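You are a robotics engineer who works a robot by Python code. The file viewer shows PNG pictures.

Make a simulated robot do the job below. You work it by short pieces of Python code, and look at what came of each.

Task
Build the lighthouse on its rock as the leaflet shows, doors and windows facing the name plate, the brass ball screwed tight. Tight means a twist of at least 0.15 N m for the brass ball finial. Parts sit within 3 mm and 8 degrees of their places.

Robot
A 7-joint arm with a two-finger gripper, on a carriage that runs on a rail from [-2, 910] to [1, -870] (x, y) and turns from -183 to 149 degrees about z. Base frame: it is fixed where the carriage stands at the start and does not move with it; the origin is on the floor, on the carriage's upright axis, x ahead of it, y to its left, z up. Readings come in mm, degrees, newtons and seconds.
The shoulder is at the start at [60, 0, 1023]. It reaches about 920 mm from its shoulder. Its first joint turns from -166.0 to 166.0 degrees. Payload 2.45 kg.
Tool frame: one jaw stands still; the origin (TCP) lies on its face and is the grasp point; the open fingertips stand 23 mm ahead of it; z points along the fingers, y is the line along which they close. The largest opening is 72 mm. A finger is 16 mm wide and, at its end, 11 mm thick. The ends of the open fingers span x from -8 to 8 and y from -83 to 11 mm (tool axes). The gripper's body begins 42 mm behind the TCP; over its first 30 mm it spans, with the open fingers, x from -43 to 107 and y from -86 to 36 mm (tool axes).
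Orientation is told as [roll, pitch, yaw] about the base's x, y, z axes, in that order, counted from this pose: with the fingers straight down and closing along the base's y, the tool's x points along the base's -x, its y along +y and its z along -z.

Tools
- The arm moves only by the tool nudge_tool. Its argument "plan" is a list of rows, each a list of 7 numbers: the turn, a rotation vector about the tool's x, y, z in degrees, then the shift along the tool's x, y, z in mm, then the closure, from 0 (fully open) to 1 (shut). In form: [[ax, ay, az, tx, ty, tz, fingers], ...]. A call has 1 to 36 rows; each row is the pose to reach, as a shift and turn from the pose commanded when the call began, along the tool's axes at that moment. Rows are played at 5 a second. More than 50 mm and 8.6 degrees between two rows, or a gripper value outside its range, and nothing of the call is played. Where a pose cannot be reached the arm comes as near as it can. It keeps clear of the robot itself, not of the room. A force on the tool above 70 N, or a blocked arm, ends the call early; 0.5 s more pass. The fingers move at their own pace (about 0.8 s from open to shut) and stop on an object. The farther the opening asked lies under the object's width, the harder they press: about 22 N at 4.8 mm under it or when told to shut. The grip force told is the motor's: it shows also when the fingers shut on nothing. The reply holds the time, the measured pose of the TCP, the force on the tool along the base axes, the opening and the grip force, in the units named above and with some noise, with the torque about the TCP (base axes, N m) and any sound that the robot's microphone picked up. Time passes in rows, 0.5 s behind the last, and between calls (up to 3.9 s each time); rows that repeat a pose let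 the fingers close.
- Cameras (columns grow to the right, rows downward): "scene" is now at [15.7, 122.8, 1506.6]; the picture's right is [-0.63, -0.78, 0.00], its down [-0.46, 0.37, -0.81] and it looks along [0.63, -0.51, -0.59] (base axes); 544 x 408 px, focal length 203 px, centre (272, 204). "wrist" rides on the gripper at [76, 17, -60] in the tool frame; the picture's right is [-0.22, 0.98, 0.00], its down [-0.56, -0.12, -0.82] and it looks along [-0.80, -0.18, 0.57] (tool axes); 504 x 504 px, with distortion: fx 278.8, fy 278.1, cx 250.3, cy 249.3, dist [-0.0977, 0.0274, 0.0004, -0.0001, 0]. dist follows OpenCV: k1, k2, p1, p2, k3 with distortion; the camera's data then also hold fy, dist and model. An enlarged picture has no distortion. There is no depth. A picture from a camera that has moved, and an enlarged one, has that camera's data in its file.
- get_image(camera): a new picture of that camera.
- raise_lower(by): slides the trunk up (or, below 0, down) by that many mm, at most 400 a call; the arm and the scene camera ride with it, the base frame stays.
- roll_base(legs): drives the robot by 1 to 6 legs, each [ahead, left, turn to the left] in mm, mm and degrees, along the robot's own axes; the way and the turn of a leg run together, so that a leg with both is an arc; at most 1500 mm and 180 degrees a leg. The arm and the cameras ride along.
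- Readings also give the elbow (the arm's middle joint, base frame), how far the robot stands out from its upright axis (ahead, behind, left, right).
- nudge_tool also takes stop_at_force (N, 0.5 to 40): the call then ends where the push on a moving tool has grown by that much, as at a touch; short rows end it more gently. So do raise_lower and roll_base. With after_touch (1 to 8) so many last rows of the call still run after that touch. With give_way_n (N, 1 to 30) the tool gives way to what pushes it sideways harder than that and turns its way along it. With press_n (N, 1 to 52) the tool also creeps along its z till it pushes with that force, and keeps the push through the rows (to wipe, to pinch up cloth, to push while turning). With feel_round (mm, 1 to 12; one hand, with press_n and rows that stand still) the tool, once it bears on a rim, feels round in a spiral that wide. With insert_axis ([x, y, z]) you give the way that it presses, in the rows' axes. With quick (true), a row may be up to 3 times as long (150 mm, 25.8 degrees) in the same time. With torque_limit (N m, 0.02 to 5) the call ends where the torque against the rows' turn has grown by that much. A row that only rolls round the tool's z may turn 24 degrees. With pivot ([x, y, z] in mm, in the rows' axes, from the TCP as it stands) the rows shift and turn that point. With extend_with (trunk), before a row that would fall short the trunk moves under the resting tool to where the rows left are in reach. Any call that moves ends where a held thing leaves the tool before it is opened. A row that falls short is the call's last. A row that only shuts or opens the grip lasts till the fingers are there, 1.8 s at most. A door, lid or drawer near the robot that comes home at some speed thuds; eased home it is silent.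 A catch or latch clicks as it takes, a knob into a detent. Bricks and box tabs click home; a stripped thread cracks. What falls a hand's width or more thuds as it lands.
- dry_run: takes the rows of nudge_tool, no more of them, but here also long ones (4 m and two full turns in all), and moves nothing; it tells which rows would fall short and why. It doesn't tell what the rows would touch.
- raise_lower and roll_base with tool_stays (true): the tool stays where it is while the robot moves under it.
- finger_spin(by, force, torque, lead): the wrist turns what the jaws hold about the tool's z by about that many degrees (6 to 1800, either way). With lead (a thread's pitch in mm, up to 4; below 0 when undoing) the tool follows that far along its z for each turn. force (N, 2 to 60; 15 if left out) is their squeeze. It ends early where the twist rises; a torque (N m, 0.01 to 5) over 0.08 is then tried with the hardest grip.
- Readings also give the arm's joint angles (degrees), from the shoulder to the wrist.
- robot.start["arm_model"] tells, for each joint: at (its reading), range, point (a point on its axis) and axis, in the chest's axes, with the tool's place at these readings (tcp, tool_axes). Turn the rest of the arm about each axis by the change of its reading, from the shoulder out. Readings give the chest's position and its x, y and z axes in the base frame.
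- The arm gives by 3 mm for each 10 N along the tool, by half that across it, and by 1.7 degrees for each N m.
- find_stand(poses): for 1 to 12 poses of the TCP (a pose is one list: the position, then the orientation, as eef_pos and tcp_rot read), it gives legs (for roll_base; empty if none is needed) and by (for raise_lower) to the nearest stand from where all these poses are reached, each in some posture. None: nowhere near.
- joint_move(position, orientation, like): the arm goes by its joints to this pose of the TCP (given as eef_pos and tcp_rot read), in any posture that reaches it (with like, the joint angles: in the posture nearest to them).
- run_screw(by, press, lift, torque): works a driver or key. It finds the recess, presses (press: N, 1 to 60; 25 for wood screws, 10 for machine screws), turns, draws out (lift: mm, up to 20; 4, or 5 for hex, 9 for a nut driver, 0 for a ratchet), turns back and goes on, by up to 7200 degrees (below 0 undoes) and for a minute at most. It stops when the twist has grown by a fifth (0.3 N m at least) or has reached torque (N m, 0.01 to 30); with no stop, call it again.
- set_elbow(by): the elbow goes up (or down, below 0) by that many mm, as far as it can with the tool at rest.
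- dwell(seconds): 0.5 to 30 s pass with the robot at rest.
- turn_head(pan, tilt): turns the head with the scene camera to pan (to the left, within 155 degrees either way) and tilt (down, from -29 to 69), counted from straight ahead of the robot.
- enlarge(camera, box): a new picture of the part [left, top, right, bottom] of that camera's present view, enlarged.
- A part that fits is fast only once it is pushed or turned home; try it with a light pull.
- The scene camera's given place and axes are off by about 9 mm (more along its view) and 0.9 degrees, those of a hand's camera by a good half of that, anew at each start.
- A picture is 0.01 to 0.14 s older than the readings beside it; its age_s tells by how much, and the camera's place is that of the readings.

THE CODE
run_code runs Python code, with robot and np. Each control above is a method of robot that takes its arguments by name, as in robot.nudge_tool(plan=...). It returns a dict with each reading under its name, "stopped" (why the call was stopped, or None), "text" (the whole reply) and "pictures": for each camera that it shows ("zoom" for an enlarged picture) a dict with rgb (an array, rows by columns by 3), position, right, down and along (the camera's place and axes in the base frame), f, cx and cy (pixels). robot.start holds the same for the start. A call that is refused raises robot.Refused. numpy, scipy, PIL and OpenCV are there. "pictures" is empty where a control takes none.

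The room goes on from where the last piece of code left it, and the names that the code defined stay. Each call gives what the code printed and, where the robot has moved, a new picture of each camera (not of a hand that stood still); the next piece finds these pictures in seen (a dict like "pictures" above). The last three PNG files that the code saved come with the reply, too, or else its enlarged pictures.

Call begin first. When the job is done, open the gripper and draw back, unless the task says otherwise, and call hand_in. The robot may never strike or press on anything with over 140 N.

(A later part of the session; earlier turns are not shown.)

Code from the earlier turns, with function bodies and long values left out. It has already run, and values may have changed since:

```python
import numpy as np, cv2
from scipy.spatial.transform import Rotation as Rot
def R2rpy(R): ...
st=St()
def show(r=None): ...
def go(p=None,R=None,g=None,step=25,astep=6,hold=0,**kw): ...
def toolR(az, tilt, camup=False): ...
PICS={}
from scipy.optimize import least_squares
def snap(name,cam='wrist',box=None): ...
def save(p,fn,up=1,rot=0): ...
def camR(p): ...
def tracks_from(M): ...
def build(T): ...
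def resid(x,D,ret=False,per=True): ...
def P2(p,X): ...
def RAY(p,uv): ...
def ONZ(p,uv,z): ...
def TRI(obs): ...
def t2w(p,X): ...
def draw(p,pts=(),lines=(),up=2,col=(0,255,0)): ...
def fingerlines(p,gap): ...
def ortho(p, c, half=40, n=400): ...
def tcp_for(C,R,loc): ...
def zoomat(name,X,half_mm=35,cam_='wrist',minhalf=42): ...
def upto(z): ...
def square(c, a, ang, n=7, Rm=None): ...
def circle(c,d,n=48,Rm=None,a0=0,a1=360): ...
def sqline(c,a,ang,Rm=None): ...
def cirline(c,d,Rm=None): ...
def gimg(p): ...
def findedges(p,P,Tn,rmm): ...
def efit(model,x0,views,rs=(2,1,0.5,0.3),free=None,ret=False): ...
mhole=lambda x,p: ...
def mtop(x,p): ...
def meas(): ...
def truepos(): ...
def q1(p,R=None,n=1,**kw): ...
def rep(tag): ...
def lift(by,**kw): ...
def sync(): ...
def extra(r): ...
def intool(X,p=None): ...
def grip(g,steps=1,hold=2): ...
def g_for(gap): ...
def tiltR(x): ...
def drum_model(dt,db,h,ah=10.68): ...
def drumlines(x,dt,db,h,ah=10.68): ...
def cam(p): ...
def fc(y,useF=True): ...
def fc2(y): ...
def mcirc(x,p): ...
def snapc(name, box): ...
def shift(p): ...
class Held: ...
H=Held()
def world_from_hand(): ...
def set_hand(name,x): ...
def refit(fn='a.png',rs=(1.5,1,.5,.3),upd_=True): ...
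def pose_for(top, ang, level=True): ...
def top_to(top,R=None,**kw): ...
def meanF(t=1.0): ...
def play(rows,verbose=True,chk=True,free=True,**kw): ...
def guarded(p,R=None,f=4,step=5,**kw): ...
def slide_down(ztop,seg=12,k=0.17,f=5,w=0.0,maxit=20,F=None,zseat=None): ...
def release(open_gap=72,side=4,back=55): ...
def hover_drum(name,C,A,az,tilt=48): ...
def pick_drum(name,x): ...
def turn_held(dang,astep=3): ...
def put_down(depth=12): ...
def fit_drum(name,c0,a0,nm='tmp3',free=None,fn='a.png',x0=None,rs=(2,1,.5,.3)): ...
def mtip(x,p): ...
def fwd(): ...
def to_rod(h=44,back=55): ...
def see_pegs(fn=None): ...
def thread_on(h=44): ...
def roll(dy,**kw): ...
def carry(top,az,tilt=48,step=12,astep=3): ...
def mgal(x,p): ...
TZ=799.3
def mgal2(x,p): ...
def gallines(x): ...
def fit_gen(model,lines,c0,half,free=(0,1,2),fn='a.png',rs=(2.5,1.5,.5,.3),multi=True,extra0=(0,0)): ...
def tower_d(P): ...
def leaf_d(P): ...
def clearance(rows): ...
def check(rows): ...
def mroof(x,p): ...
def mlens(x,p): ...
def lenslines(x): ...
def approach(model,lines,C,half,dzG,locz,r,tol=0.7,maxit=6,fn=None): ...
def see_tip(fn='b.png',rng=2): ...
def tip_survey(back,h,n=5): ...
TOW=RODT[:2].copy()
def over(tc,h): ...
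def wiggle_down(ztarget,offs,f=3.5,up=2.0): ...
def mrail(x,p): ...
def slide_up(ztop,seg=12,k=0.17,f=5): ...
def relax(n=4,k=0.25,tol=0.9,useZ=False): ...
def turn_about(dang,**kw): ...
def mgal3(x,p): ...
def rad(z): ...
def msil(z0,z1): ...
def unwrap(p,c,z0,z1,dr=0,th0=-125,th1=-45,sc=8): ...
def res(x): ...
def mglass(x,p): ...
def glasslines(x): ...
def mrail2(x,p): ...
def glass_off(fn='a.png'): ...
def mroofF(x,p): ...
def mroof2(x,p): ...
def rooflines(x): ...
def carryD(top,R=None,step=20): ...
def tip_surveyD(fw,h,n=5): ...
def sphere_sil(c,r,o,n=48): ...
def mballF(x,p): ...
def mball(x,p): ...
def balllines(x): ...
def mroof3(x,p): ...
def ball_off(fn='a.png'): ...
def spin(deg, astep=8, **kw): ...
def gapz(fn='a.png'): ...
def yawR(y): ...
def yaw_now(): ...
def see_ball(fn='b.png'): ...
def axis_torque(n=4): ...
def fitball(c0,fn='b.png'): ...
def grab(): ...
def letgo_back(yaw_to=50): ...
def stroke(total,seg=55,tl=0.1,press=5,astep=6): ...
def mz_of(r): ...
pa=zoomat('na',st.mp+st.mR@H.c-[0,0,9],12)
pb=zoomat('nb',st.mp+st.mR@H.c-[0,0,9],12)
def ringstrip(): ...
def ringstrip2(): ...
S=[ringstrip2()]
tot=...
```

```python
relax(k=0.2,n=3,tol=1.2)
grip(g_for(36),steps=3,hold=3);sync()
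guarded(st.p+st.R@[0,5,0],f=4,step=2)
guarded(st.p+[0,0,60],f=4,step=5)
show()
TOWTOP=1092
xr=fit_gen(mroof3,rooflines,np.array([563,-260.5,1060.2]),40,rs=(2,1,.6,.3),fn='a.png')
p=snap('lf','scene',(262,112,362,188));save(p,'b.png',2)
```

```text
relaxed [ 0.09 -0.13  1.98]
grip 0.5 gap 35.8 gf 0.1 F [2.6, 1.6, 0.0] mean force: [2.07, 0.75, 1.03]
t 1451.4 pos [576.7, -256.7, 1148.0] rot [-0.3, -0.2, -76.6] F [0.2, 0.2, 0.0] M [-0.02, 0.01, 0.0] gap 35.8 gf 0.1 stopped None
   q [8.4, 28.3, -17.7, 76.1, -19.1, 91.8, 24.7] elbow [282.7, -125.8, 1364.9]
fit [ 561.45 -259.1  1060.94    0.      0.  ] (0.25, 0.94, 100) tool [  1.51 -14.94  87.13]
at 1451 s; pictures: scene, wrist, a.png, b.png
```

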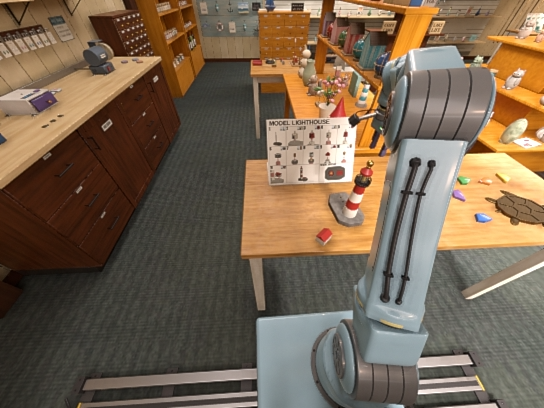

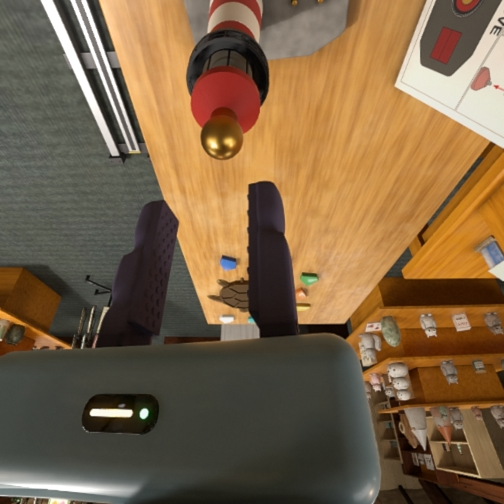

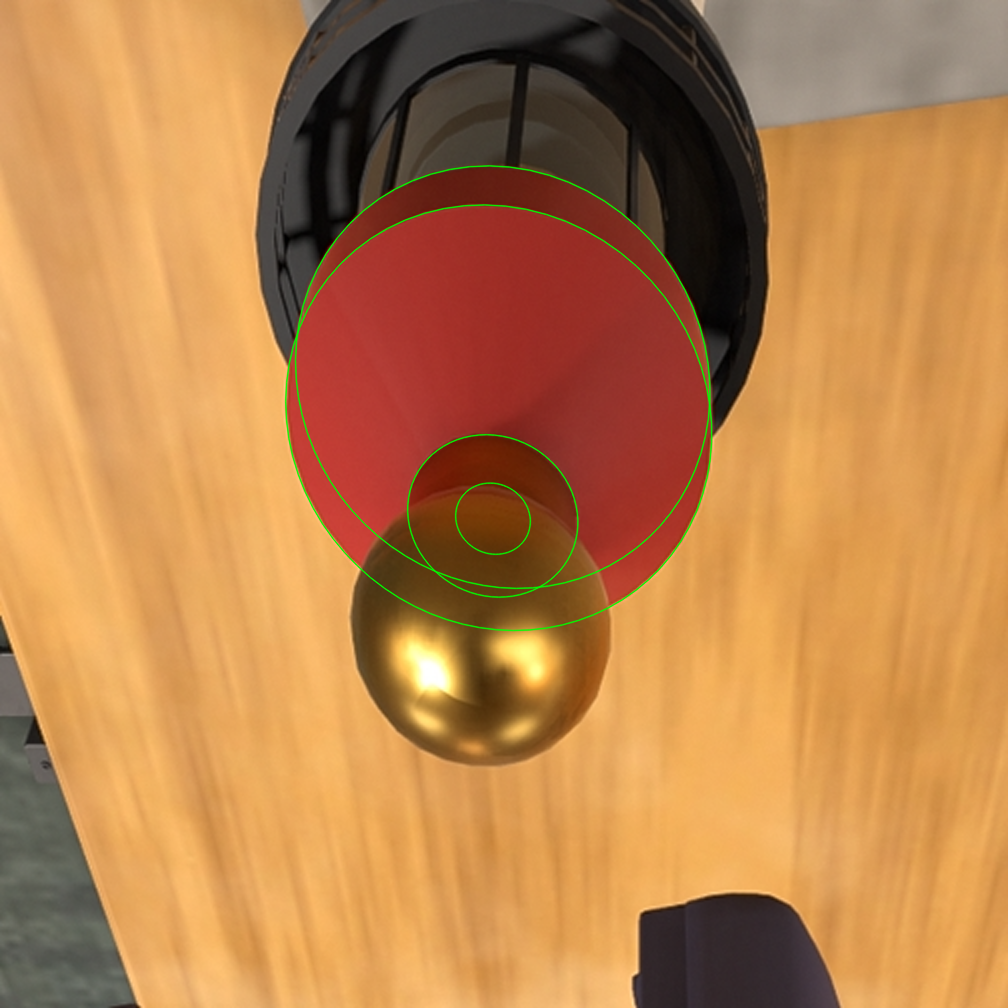

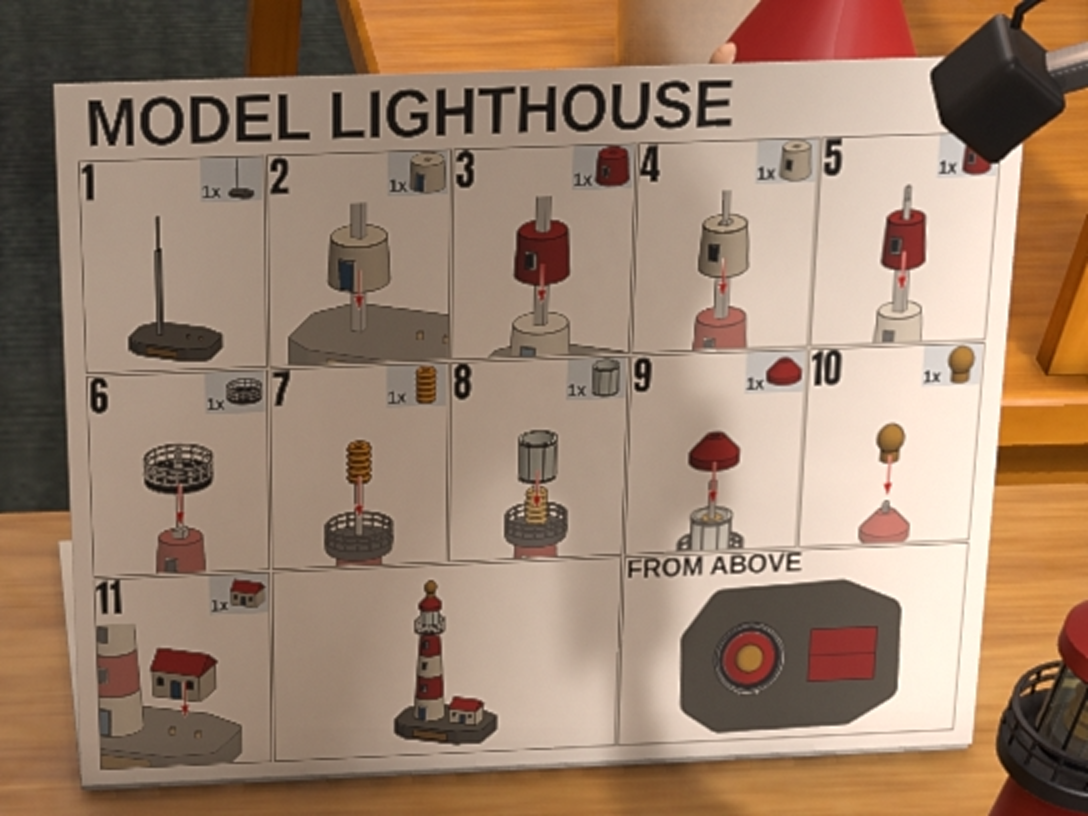

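```python
RODT=np.array([562.5,-260.0,1068.6]);TOW[:2]=RODT[:2]
CH=np.array([455,-130,820.])
go([480,-130,1150],yawR(-100),g=0,verbose=False)
R=yawR(-133)
go(tcp_for(CH,R,[0,-30,85]),R,hold=1)
p=zoomat('house0',CH,42);save(p,'a.png',2)
```

```text
t 1455.8 pos [476.0, -150.7, 906.1] rot [0.1, -0.2, -132.6] F [-0.6, 0.3, -0.3] M [0.0, -0.04, 0.02] gap 71.7 gf 0.0 stopped None
   q [-6.6, 31.7, -20.9, 122.4, 13.2, 34.3, 94.6] elbow [305.4, -68.0, 1349.8]
at 1456 s; pictures: scene, wrist, a.png
```

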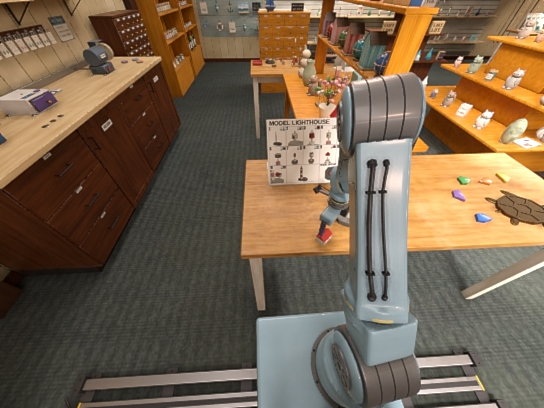

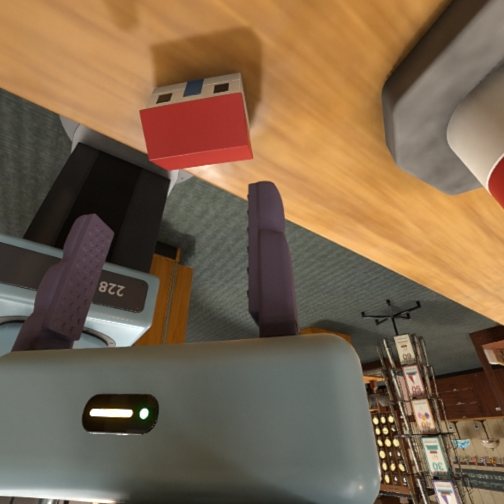

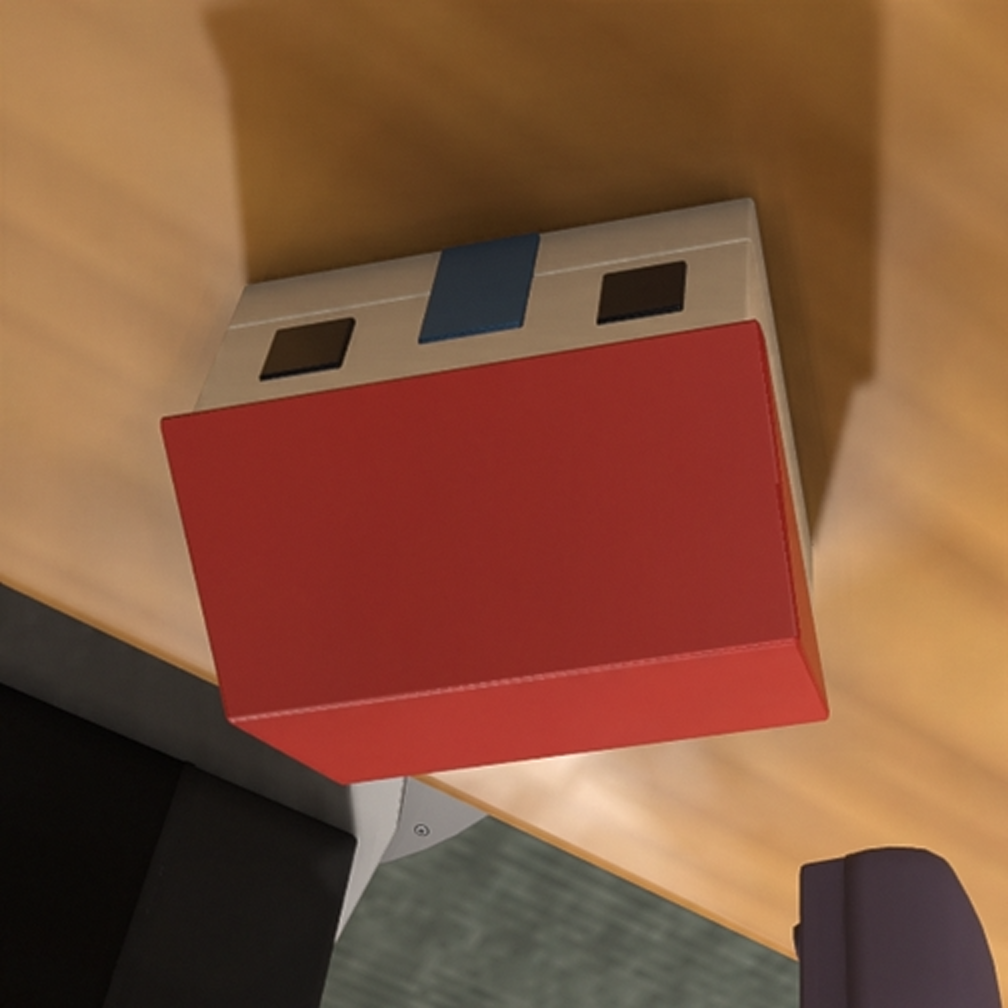

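```python
go(st.p+st.R@[-35,-25,0],hold=1,verbose=False)
p1=zoomat('house1',CH,42);save(p1,'b.png',2)
def hpts(x):
    cx,cy,z0,ang,L,W,Lr,Wr,he,hr=x[:10];a=np.radians(ang);n=np.array([np.cos(a),np.sin(a),0]);u=np.array([-np.sin(a),np.cos(a),0]);c=np.array([cx,cy,z0]);Z=np.array([0,0,1.])
    D={}
    for s,sn in((1,'p'),(-1,'m')):
        D['bf'+sn]=c+n*W/2+u*s*L/2;D['bb'+sn]=c-n*W/2+u*s*L/2
        D['ef'+sn]=c+n*Wr/2+u*s*Lr/2+Z*he;D['eb'+sn]=c-n*Wr/2+u*s*Lr/2+Z*he;D['r'+sn]=c+u*s*Lr/2+Z*hr
    return D
obs0={'bfp':(245,285),'bfm':(754,197),'efp':(161,420),'efm':(759,319),'rp':(228,720),'rm':(797,640),'ebp':(343,784),'ebm':(829,718)}
p0=PICS['house0']
def res(y):
    D=hpts([y[0],y[1],TZ,*y[2:]]);return np.r_[np.concatenate([P2(p0,D[k])[0]-np.array(v)/2 for k,v in obs0.items()]),(y[8]-37)*.05]
s=least_squares(res,[455,-130,47,48,32,50,36,24,37]);print(s.x,s.fun.round(1))
HX=np.array([s.x[0],s.x[1],TZ,*s.x[2:]])
def hlines(x):
    D=hpts(x);return [np.array([D[k] for k in ks]) for ks in(['bfp','bfm','bbm','bbp','bfp'],['efp','efm','rm','ebm','ebp','rp','efp'],['rp','rm'])]
save(draw(p1,lines=hlines(HX)),'a.png')
```

```text
[ 455.1  -131.2    43.31   51.6    36.72   53.88   40.68   28.48   43.95] [ 0.1  0.4 -0.1 -0.4 -0.4 -0.4 -0.1  0.2  0.7  0.2  0.5  0.  -0.5 -0.2
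 -0.4  0.   0.3]
at 1457 s; pictures: scene, wrist, b.png, a.png
```

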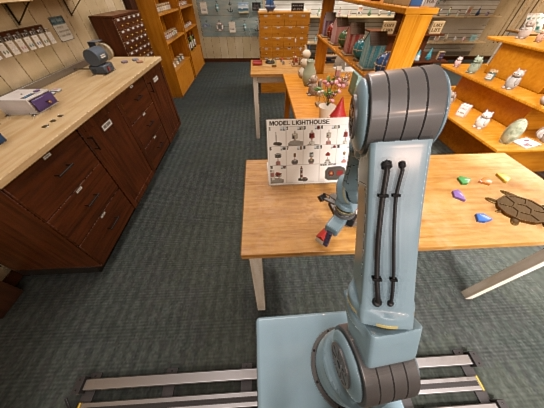

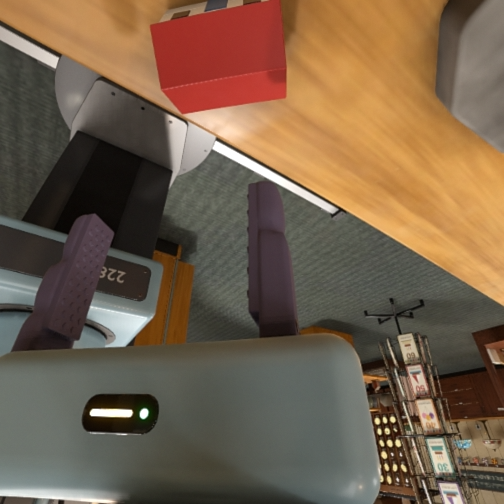

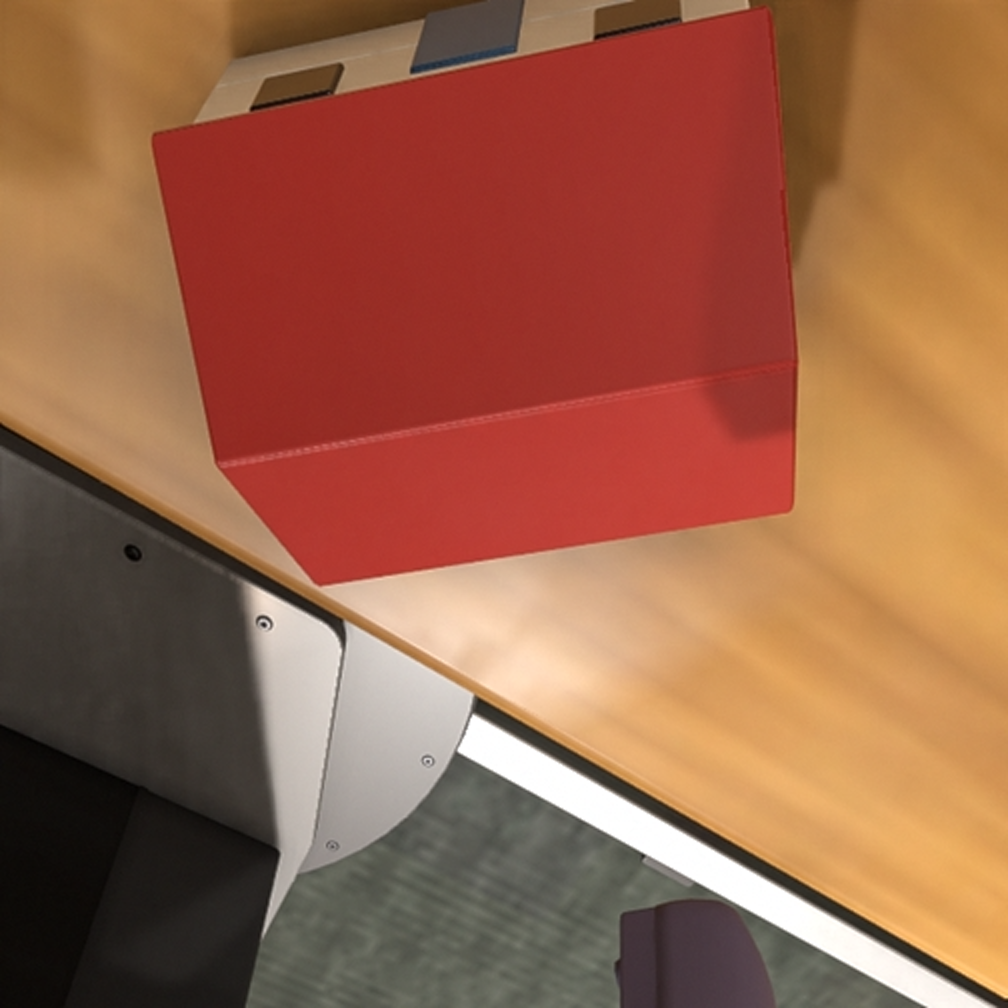

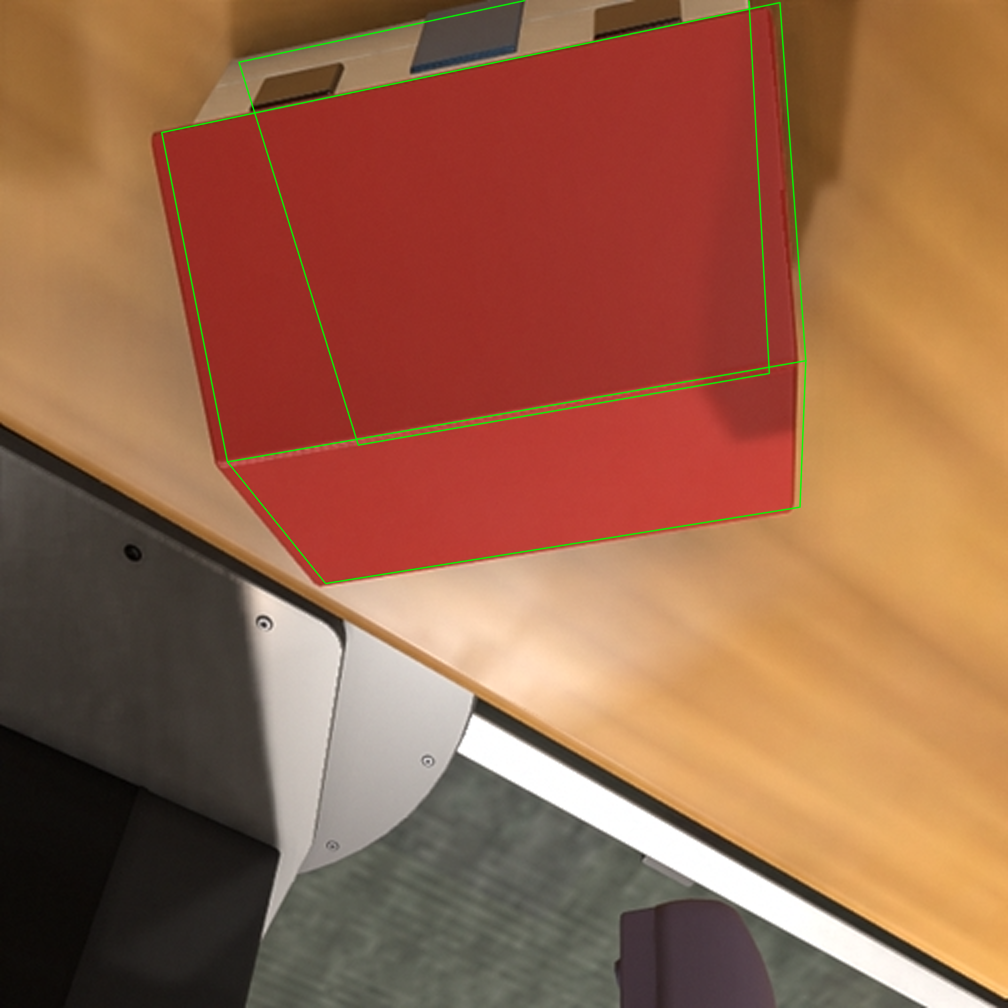

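```python
HD=dict(L=51.7,W=36.4,Lr=53.9,Wr=40.6,he=28.4,hr=43.95)
def hframe(x):
    # x: ridge centre (3), door azimuth, rx, ry
    return np.array(x[:3]),Rot.from_rotvec(np.radians([x[4],x[5],0])).as_matrix()@Rot.from_euler('z',x[3],degrees=True).as_matrix()
def hcorners(x):
    c,Rm=hframe(x);D={};h=HD['hr']
    for s,sn in((1,'p'),(-1,'m')):
        D['bf'+sn]=[HD['W']/2,s*HD['L']/2,-h];D['bb'+sn]=[-HD['W']/2,s*HD['L']/2,-h]
        D['ef'+sn]=[HD['Wr']/2,s*HD['Lr']/2,HD['he']-h];D['eb'+sn]=[-HD['Wr']/2,s*HD['Lr']/2,HD['he']-h];D['r'+sn]=[0,s*HD['Lr']/2,0]
    return {k:c+Rm@np.array(v,float) for k,v in D.items()}
HE=[('efp','efm',14),('rp','rm',14),('ebp','ebm',14),('efp','rp',8),('efm','rm',8),('ebp','rp',8),('ebm','rm',8)]
def mhouse_of(E):
    def m(x,p):
        D=hcorners(x);P=[];T=[]
        for a,b,n in E:
            t=np.linspace(.12,.88,n)[:,None];d=D[b]-D[a];P.append(D[a]+d*t);T.append(np.tile(d/np.linalg.norm(d),(n,1)))
        return np.vstack(P),np.vstack(T)
    return m
def houselines(x):
    D=hcorners(x);return [np.array([D[k] for k in ks]) for ks in(['bfp','bfm','bbm','bbp','bfp'],['efp','efm','rm','ebm','ebp','rp','efp'],['rp','rm'])]
def fit_house(x0,E=HE,free=(0,1,2,3),fn='a.png',rs=(2.5,1.2,.6,.3),half=45):
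    p=zoomat('hs',np.array(x0[:3])-[0,0,15],half);x,q=efit(mhouse_of(E),x0,[p],rs=rs,free=list(free))
    print('house',x,q,'tool',intool(x[:3]))
    if fn: save(draw(p,lines=houselines(x)),fn)
    return x
xh=np.array([455.1,-131.2,TZ+43.95,43.3,0,0])
xh,q=efit(mhouse_of(HE+[('bfp','bfm',14)]),xh,[PICS['house0']],rs=(1.2,.6,.3),free=[0,1,2,3]);print(xh,q)
R=yawR(xh[3]-180)
go(tcp_for(xh[:3],R,[0,-34,35]),R,verbose=False)
guarded(tcp_for(xh[:3],R,[0,-34,2]),R,f=3,step=4)
xh=fit_house(xh,E=[e for e in HE if e[0] not in('ebp','ebm')]+[('bfp','bfm',14)])
```

```text
[ 455.88 -131.04  844.44   43.26    0.      0.  ] (0.2, 0.8, 88)
house [ 454.93 -130.65  844.     43.28    0.      0.  ] (0.46, 0.88, 58) tool [ -0.26 -35.23   2.4 ]
at 1460 s; pictures: scene, wrist, a.png
```

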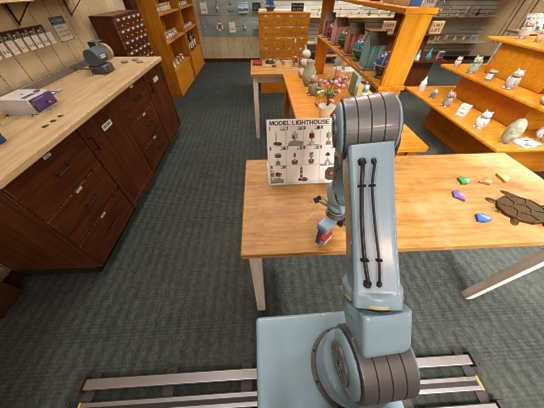

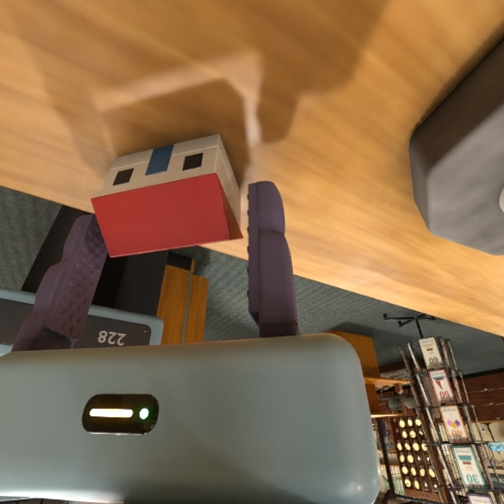

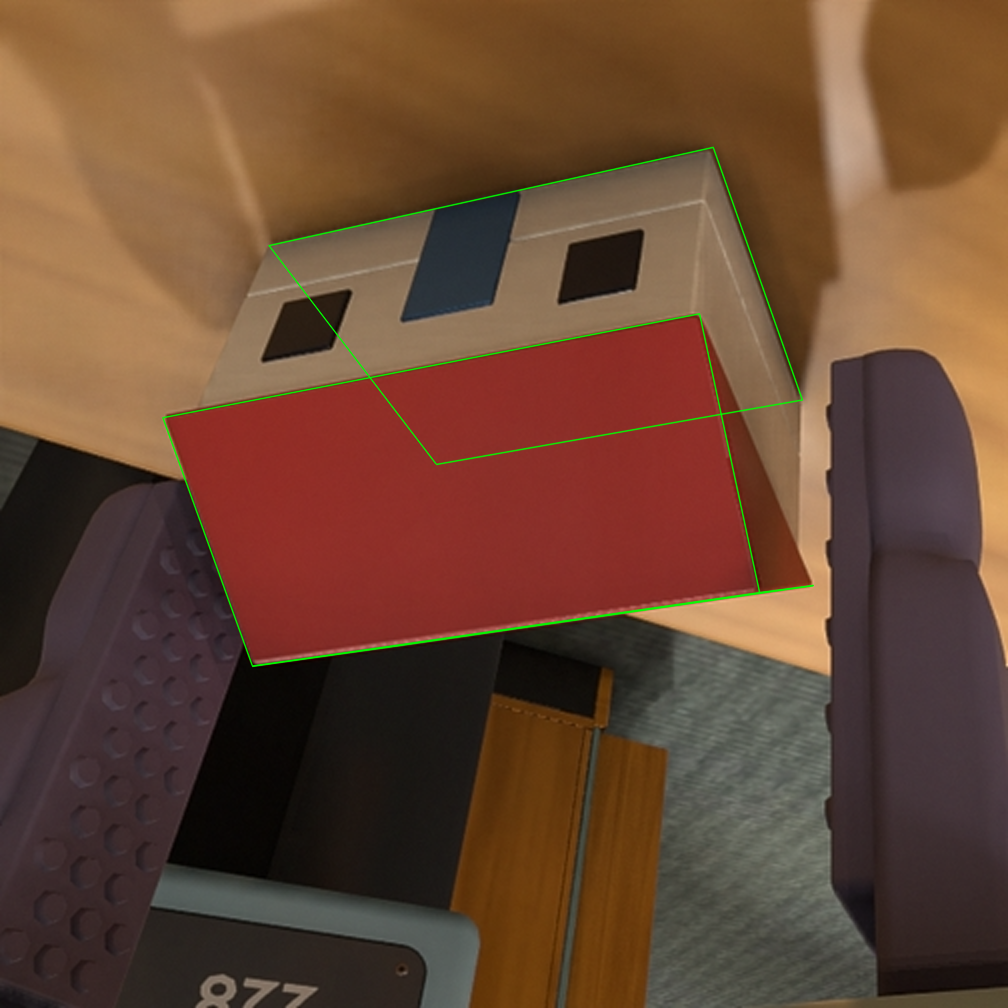

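```python
EF=[e for e in HE if e[0] not in('ebp','ebm')]+[('bfp','bfm',14)]
for i in range(4):
    d=intool(xh[:3])-[0,-27.9,2]
    if abs(d[1])<0.7 and abs(d[0])<1.5 and abs(d[2])<2: break
    if d[1]<-3: d[1]+=0.8
    guarded(st.p+R@d*(1 if i==0 else 0.8),R,step=2,f=3,free=False)
    xh=fit_house(xh,E=EF)
grip(g_for(58));grip(g_for(47),steps=3,hold=3)
xh=fit_house(xh,E=EF);H.c=intool(xh[:3]);H.da=xh[3]-R2rpy(st.mR)[2]
guarded(st.p+[0,0,20],f=5,step=4)
xh[:3]=st.mp+st.mR@H.c
xh=fit_house(xh,E=EF,free=range(6));print(meanF(),st.last['finger_gap'],H.da)
```

```text
house [ 455.63 -129.97  843.5    43.11    0.      0.  ] (0.45, 0.76, 58) tool [  1.19 -27.56   2.55]
grip 0.19444444444444442 gap 58.4 gf 0.1 F [-0.5, 0.2, 0.0] mean force: [-0.07, 0.05, 0.11]
grip 0.3472222222222222 gap 53.9 gf 17.5 F [-0.1, 0.6, 0.1] mean force: [-0.05, 0.01, -0.11]
house [ 456.51 -131.21  843.7    43.11    0.      0.  ] (0.34, 0.69, 58) tool [  1.1  -26.19   2.44]
house [ 456.84 -129.02  864.46   44.42   -1.84   -0.77] (0.24, 0.95, 58) tool [  1.89 -26.55   1.79]
[-0.14  0.   -0.91] 53.9 180.00885402119496
at 1467 s; pictures: scene, wrist, a.png
```

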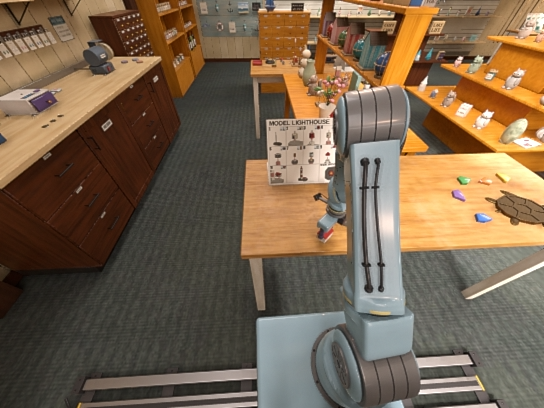

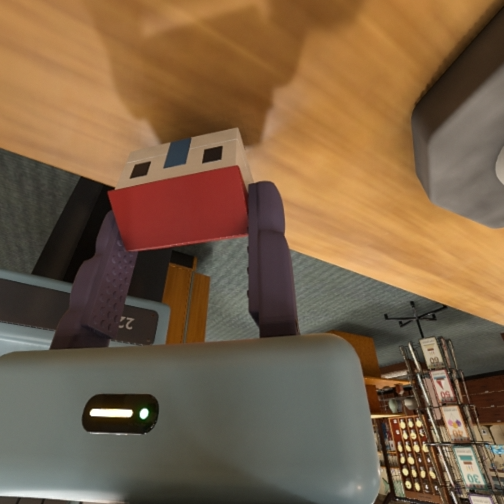

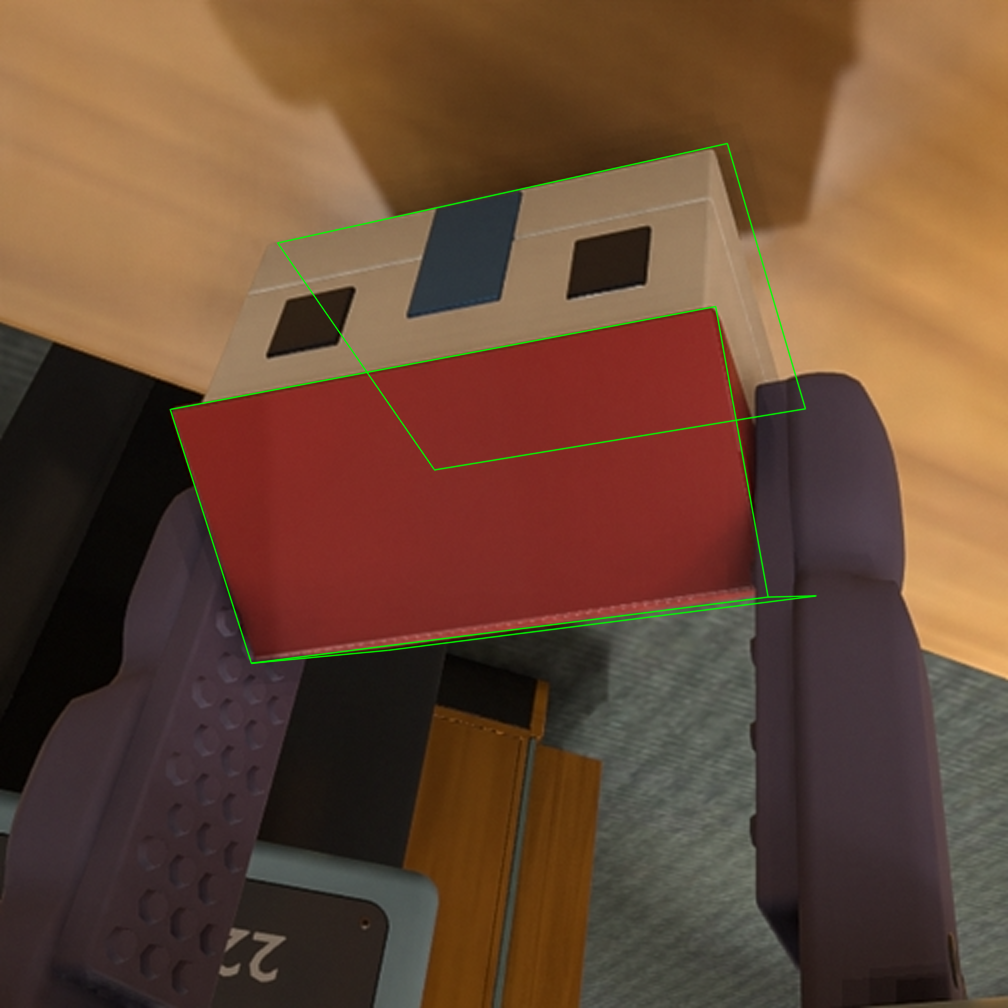

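```python
H.c=np.array([1.1,-26.9,2.4])
carryD([430,-70,885],st.R)
need=(-85-(R2rpy(st.R)[2]+180))%360;print(need)
spin(-need/2);spin(-need/2);show()
print(st.mp+st.mR@H.c, st.last['stands out'])
p=zoomat('sc',st.mp+st.mR@H.c,150,'scene');save(p,'b.png',2)
```

```text
231.74448831776954
t 1474.7 pos [403.1, -70.4, 888.1] rot [0.0, -0.3, 95.0] F [0.0, 0.2, -0.7] M [-0.04, -0.01, 0.04] gap 53.9 gf 17.4 stopped None
   q [27.7, 31.3, 35.6, 137.1, -54.6, 27.7, -51.9] elbow [283.8, -174.0, 1355.4]
[429.99 -69.14 885.69] [483.0, 228.0, 1212.0, 993.0]
at 1475 s; pictures: scene, wrist, b.png
```

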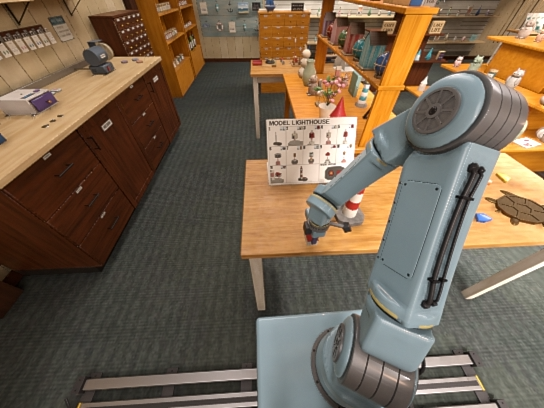

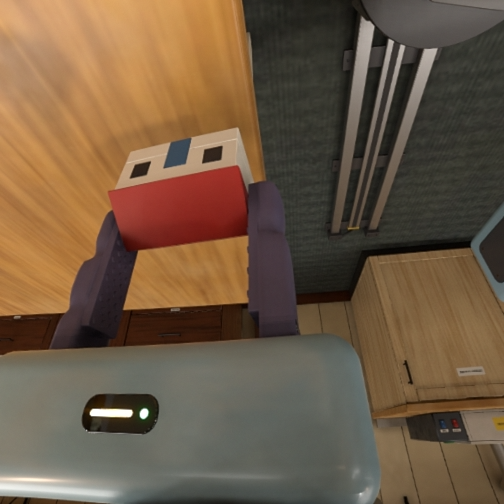

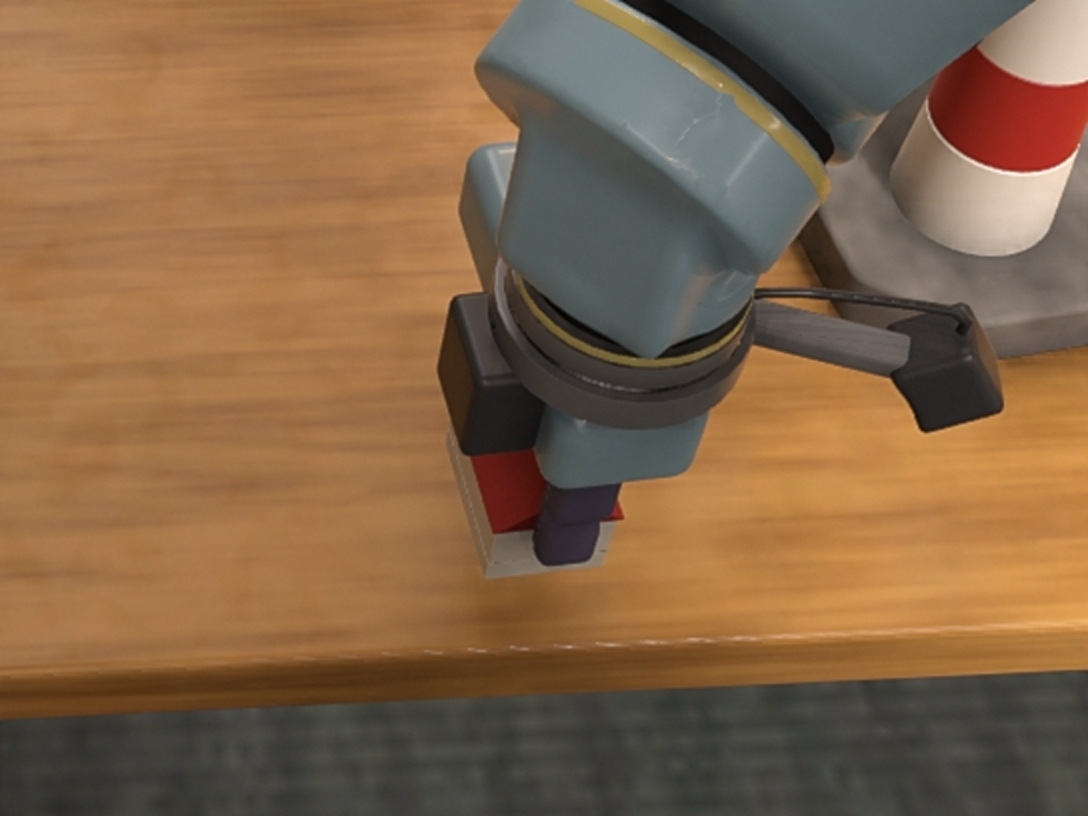

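```python
roll(-400,stop_at_force=5)
print(st.mp+st.mR@H.c)
carryD([520,-460,858],yawR(95));show()
r=guarded(st.p+[0,0,-22],f=2.5,step=1.5,free=False);print(meanF(),st.mp+st.mR@H.c)
```

```text
None  [2.3, -495.6, 1.1] [-1.1, -495.6, 1025.5] [[0.9999, 0.0166, 0.0001], [-0.0166, 0.9999, 0.0], [-0.0001, 0.0, 1.0]]
t 1483.4 pos [403.5, -480.9, 888.2] rot [0.0, -0.2, 94.4] F [-0.1, 1.0, -0.3] M [0.0, 0.05, -0.02] gap 53.9 gf 18.1 stopped None
   q [27.7, 31.3, 35.6, 137.0, -54.5, 27.8, -51.9] elbow [283.2, -583.5, 1354.8]
[ 430.4  -479.92  885.8 ]
t 1484.7 pos [494.3, -460.1, 861.4] rot [0.5, -0.2, 94.8] F [0.4, -0.2, -1.3] M [-0.01, 0.01, -0.03] gap 53.9 gf 17.7 stopped None
   q [22.2, 42.3, 34.2, 120.0, -54.9, 36.9, -58.0] elbow [344.2, -585.0, 1303.1]
STOPPED stopped in row 11: the force on the tool changed by as much as was ask [ 492.6 -462.2  846.9] [-0.4, 1.1, 0.6]
[-0.08  0.26  0.12] [ 519.49 -460.99  844.45]
at 1488 s; pictures: scene, wrist
```

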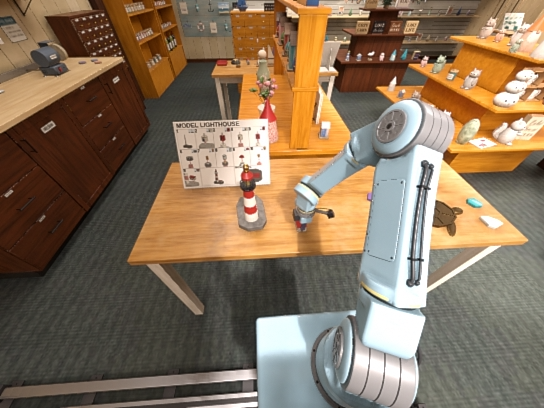

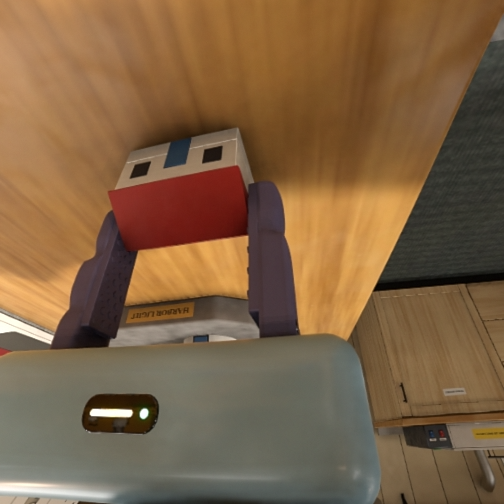

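```python
grip(g_for(66),steps=3,hold=3);sync()
guarded(st.p+st.R@[0,5,0],f=4,step=2)
guarded(st.p+[0,0,45],f=4,step=5)
xh=np.array([519.5,-461,TZ+44.3,-85,0,0])
xh=fit_house(xh,E=HE+[('bfp','bfm',14)])
go([540,-500,980],yawR(95),g=0,verbose=False)
go([540,-500,980],yawR(5),verbose=False)
go([540,-520,980],yawR(-85),verbose=False)
R=toolR(xh[3]+180,60,True)
G=xh[:3]-[0,0,10.4]
go(tcp_for(G,R,[0,-34,70]),R,hold=1)
xh=fit_house(xh,E=HE,fn='b.png')
```

```text
grip 0.08333333333333337 gap 66.1 gf 0.0 F [0.6, -0.4, 0.1] mean force: [0.1, -0.24, 0.18]
house [ 520.35 -459.49  844.55  -84.99    0.      0.  ] (0.1, 0.92, 88) tool [  2.16 -31.68  47.48]
t 1504.5 pos [560.4, -516.3, 868.2] rot [0.0, 59.9, -84.8] F [0.6, -0.1, -0.8] M [-0.02, 0.01, 0.0] gap 71.9 gf 0.0 stopped None
   q [40.1, 59.8, 30.7, 96.4, 13.7, 69.6, 24.5] elbow [356.2, -709.9, 1200.2]
house [ 521.07 -459.03  842.97  -84.92    0.      0.  ] (0.3, 0.81, 74) tool [  8.57 -33.98  65.08]
at 1505 s; pictures: scene, wrist, a.png, b.png
```

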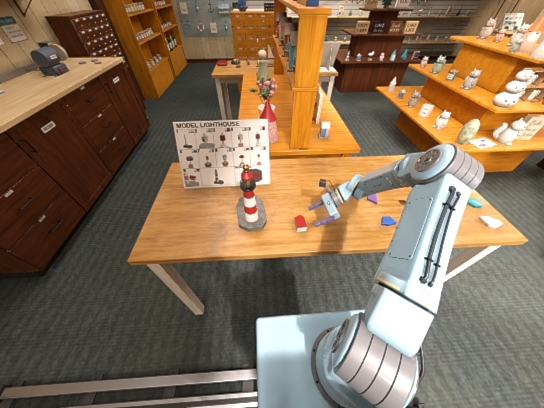

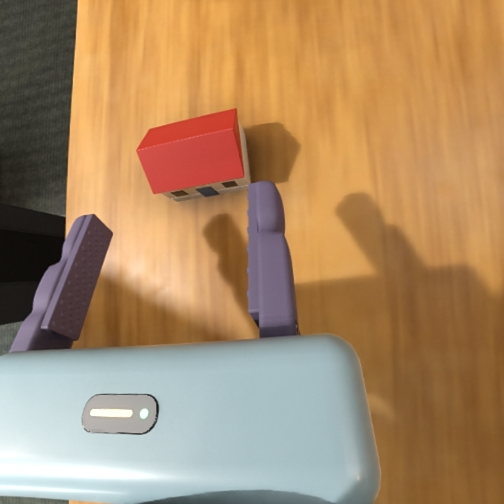

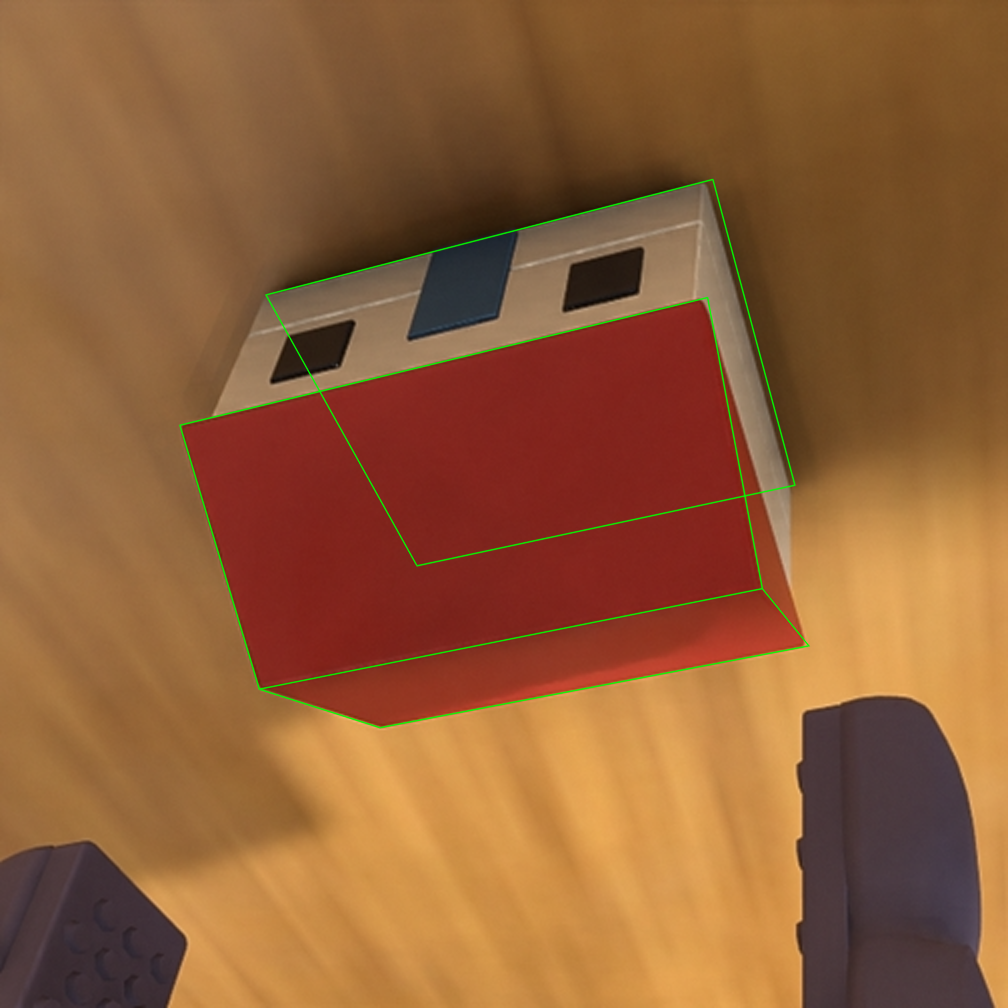

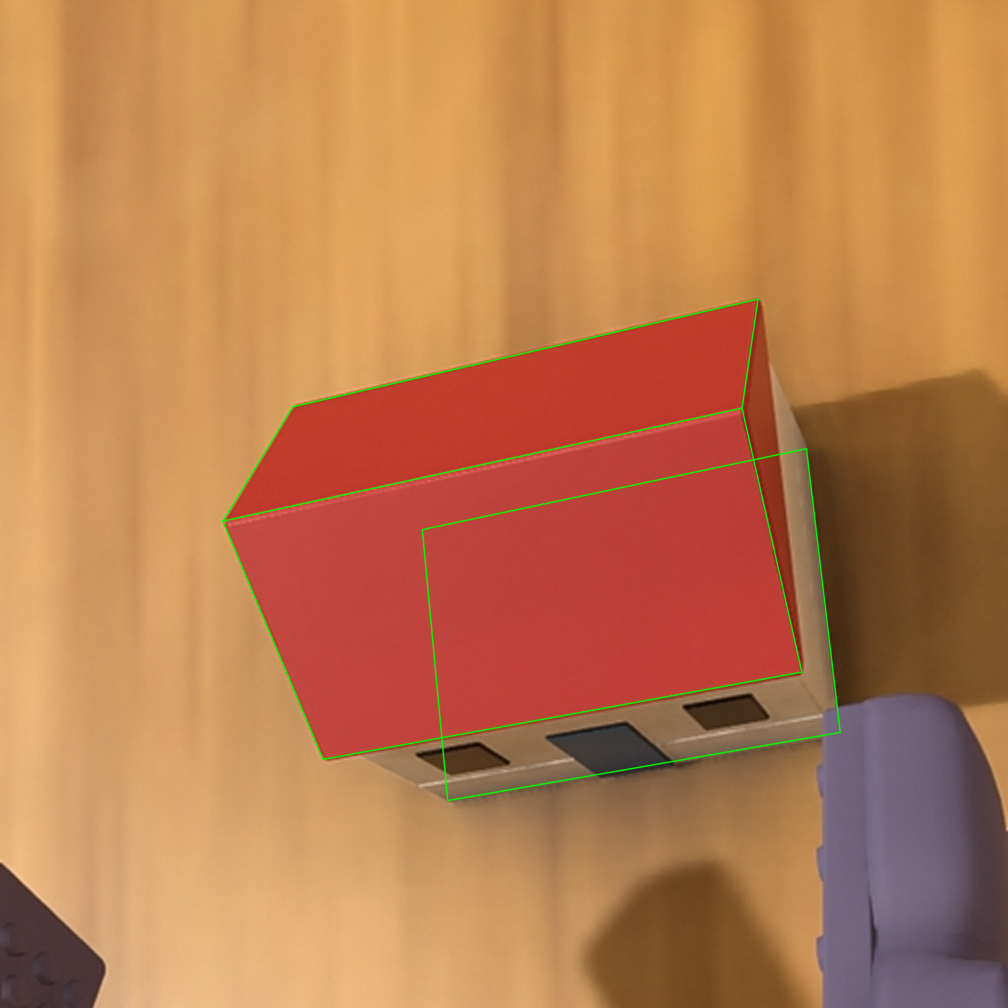

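```python
G=xh[:3]-[0,0,10.4]
rr=guarded(tcp_for(G,R,[0,-34,11]),R,f=3,step=4);assert not rr['stopped']
xh=fit_house(xh,E=HE)
for i in range(5):
    d=intool(xh[:3]-[0,0,10.4])-[0,-27.9,11];print(d)
    if abs(d[1])<0.7 and np.hypot(d[0],d[2])<1.5: break
    if d[1]<-3: d[1]+=0.8
    guarded(st.p+R@d*(1 if i==0 else 0.8),R,step=2,f=3,free=False)
    xh=fit_house(xh,E=HE)
x_before=xh.copy();t_before=intool(xh[:3])
grip(g_for(58));grip(g_for(45),steps=3,hold=3)
EH=[e for e in HE if e[0]!='efp' or e[1]=='efm']
xh=fit_house(xh,E=HE);H.c=intool(xh[:3]);print(H.c,t_before)
```

```text
house [ 520.04 -457.93  841.49  -85.11    0.      0.  ] (0.52, 0.82, 74) tool [  8.56 -35.1    5.45]
[-0.43 -7.19 -0.32]
house [ 521.28 -459.65  843.92  -84.89    0.      0.  ] (0.61, 0.81, 73) tool [  9.73 -28.4    6.49]
[ 0.75 -0.5   0.74]
grip 0.19444444444444442 gap 57.9 gf 0.0 F [-0.4, 0.3, -0.2] mean force: [-0.12, -0.1, 0.15]
grip 0.375 gap 54.1 gf 21.1 F [-0.5, 0.7, -0.6] mean force: [-0.13, -0.04, -0.09]
house [ 521.55 -458.08  844.05  -85.07    0.      0.  ] (0.3, 0.86, 72) tool [ 10.   -26.47   5.59]
[ 10.   -26.47   5.59] [  9.73 -28.4    6.49]
at 1512 s; pictures: scene, wrist, a.png
```

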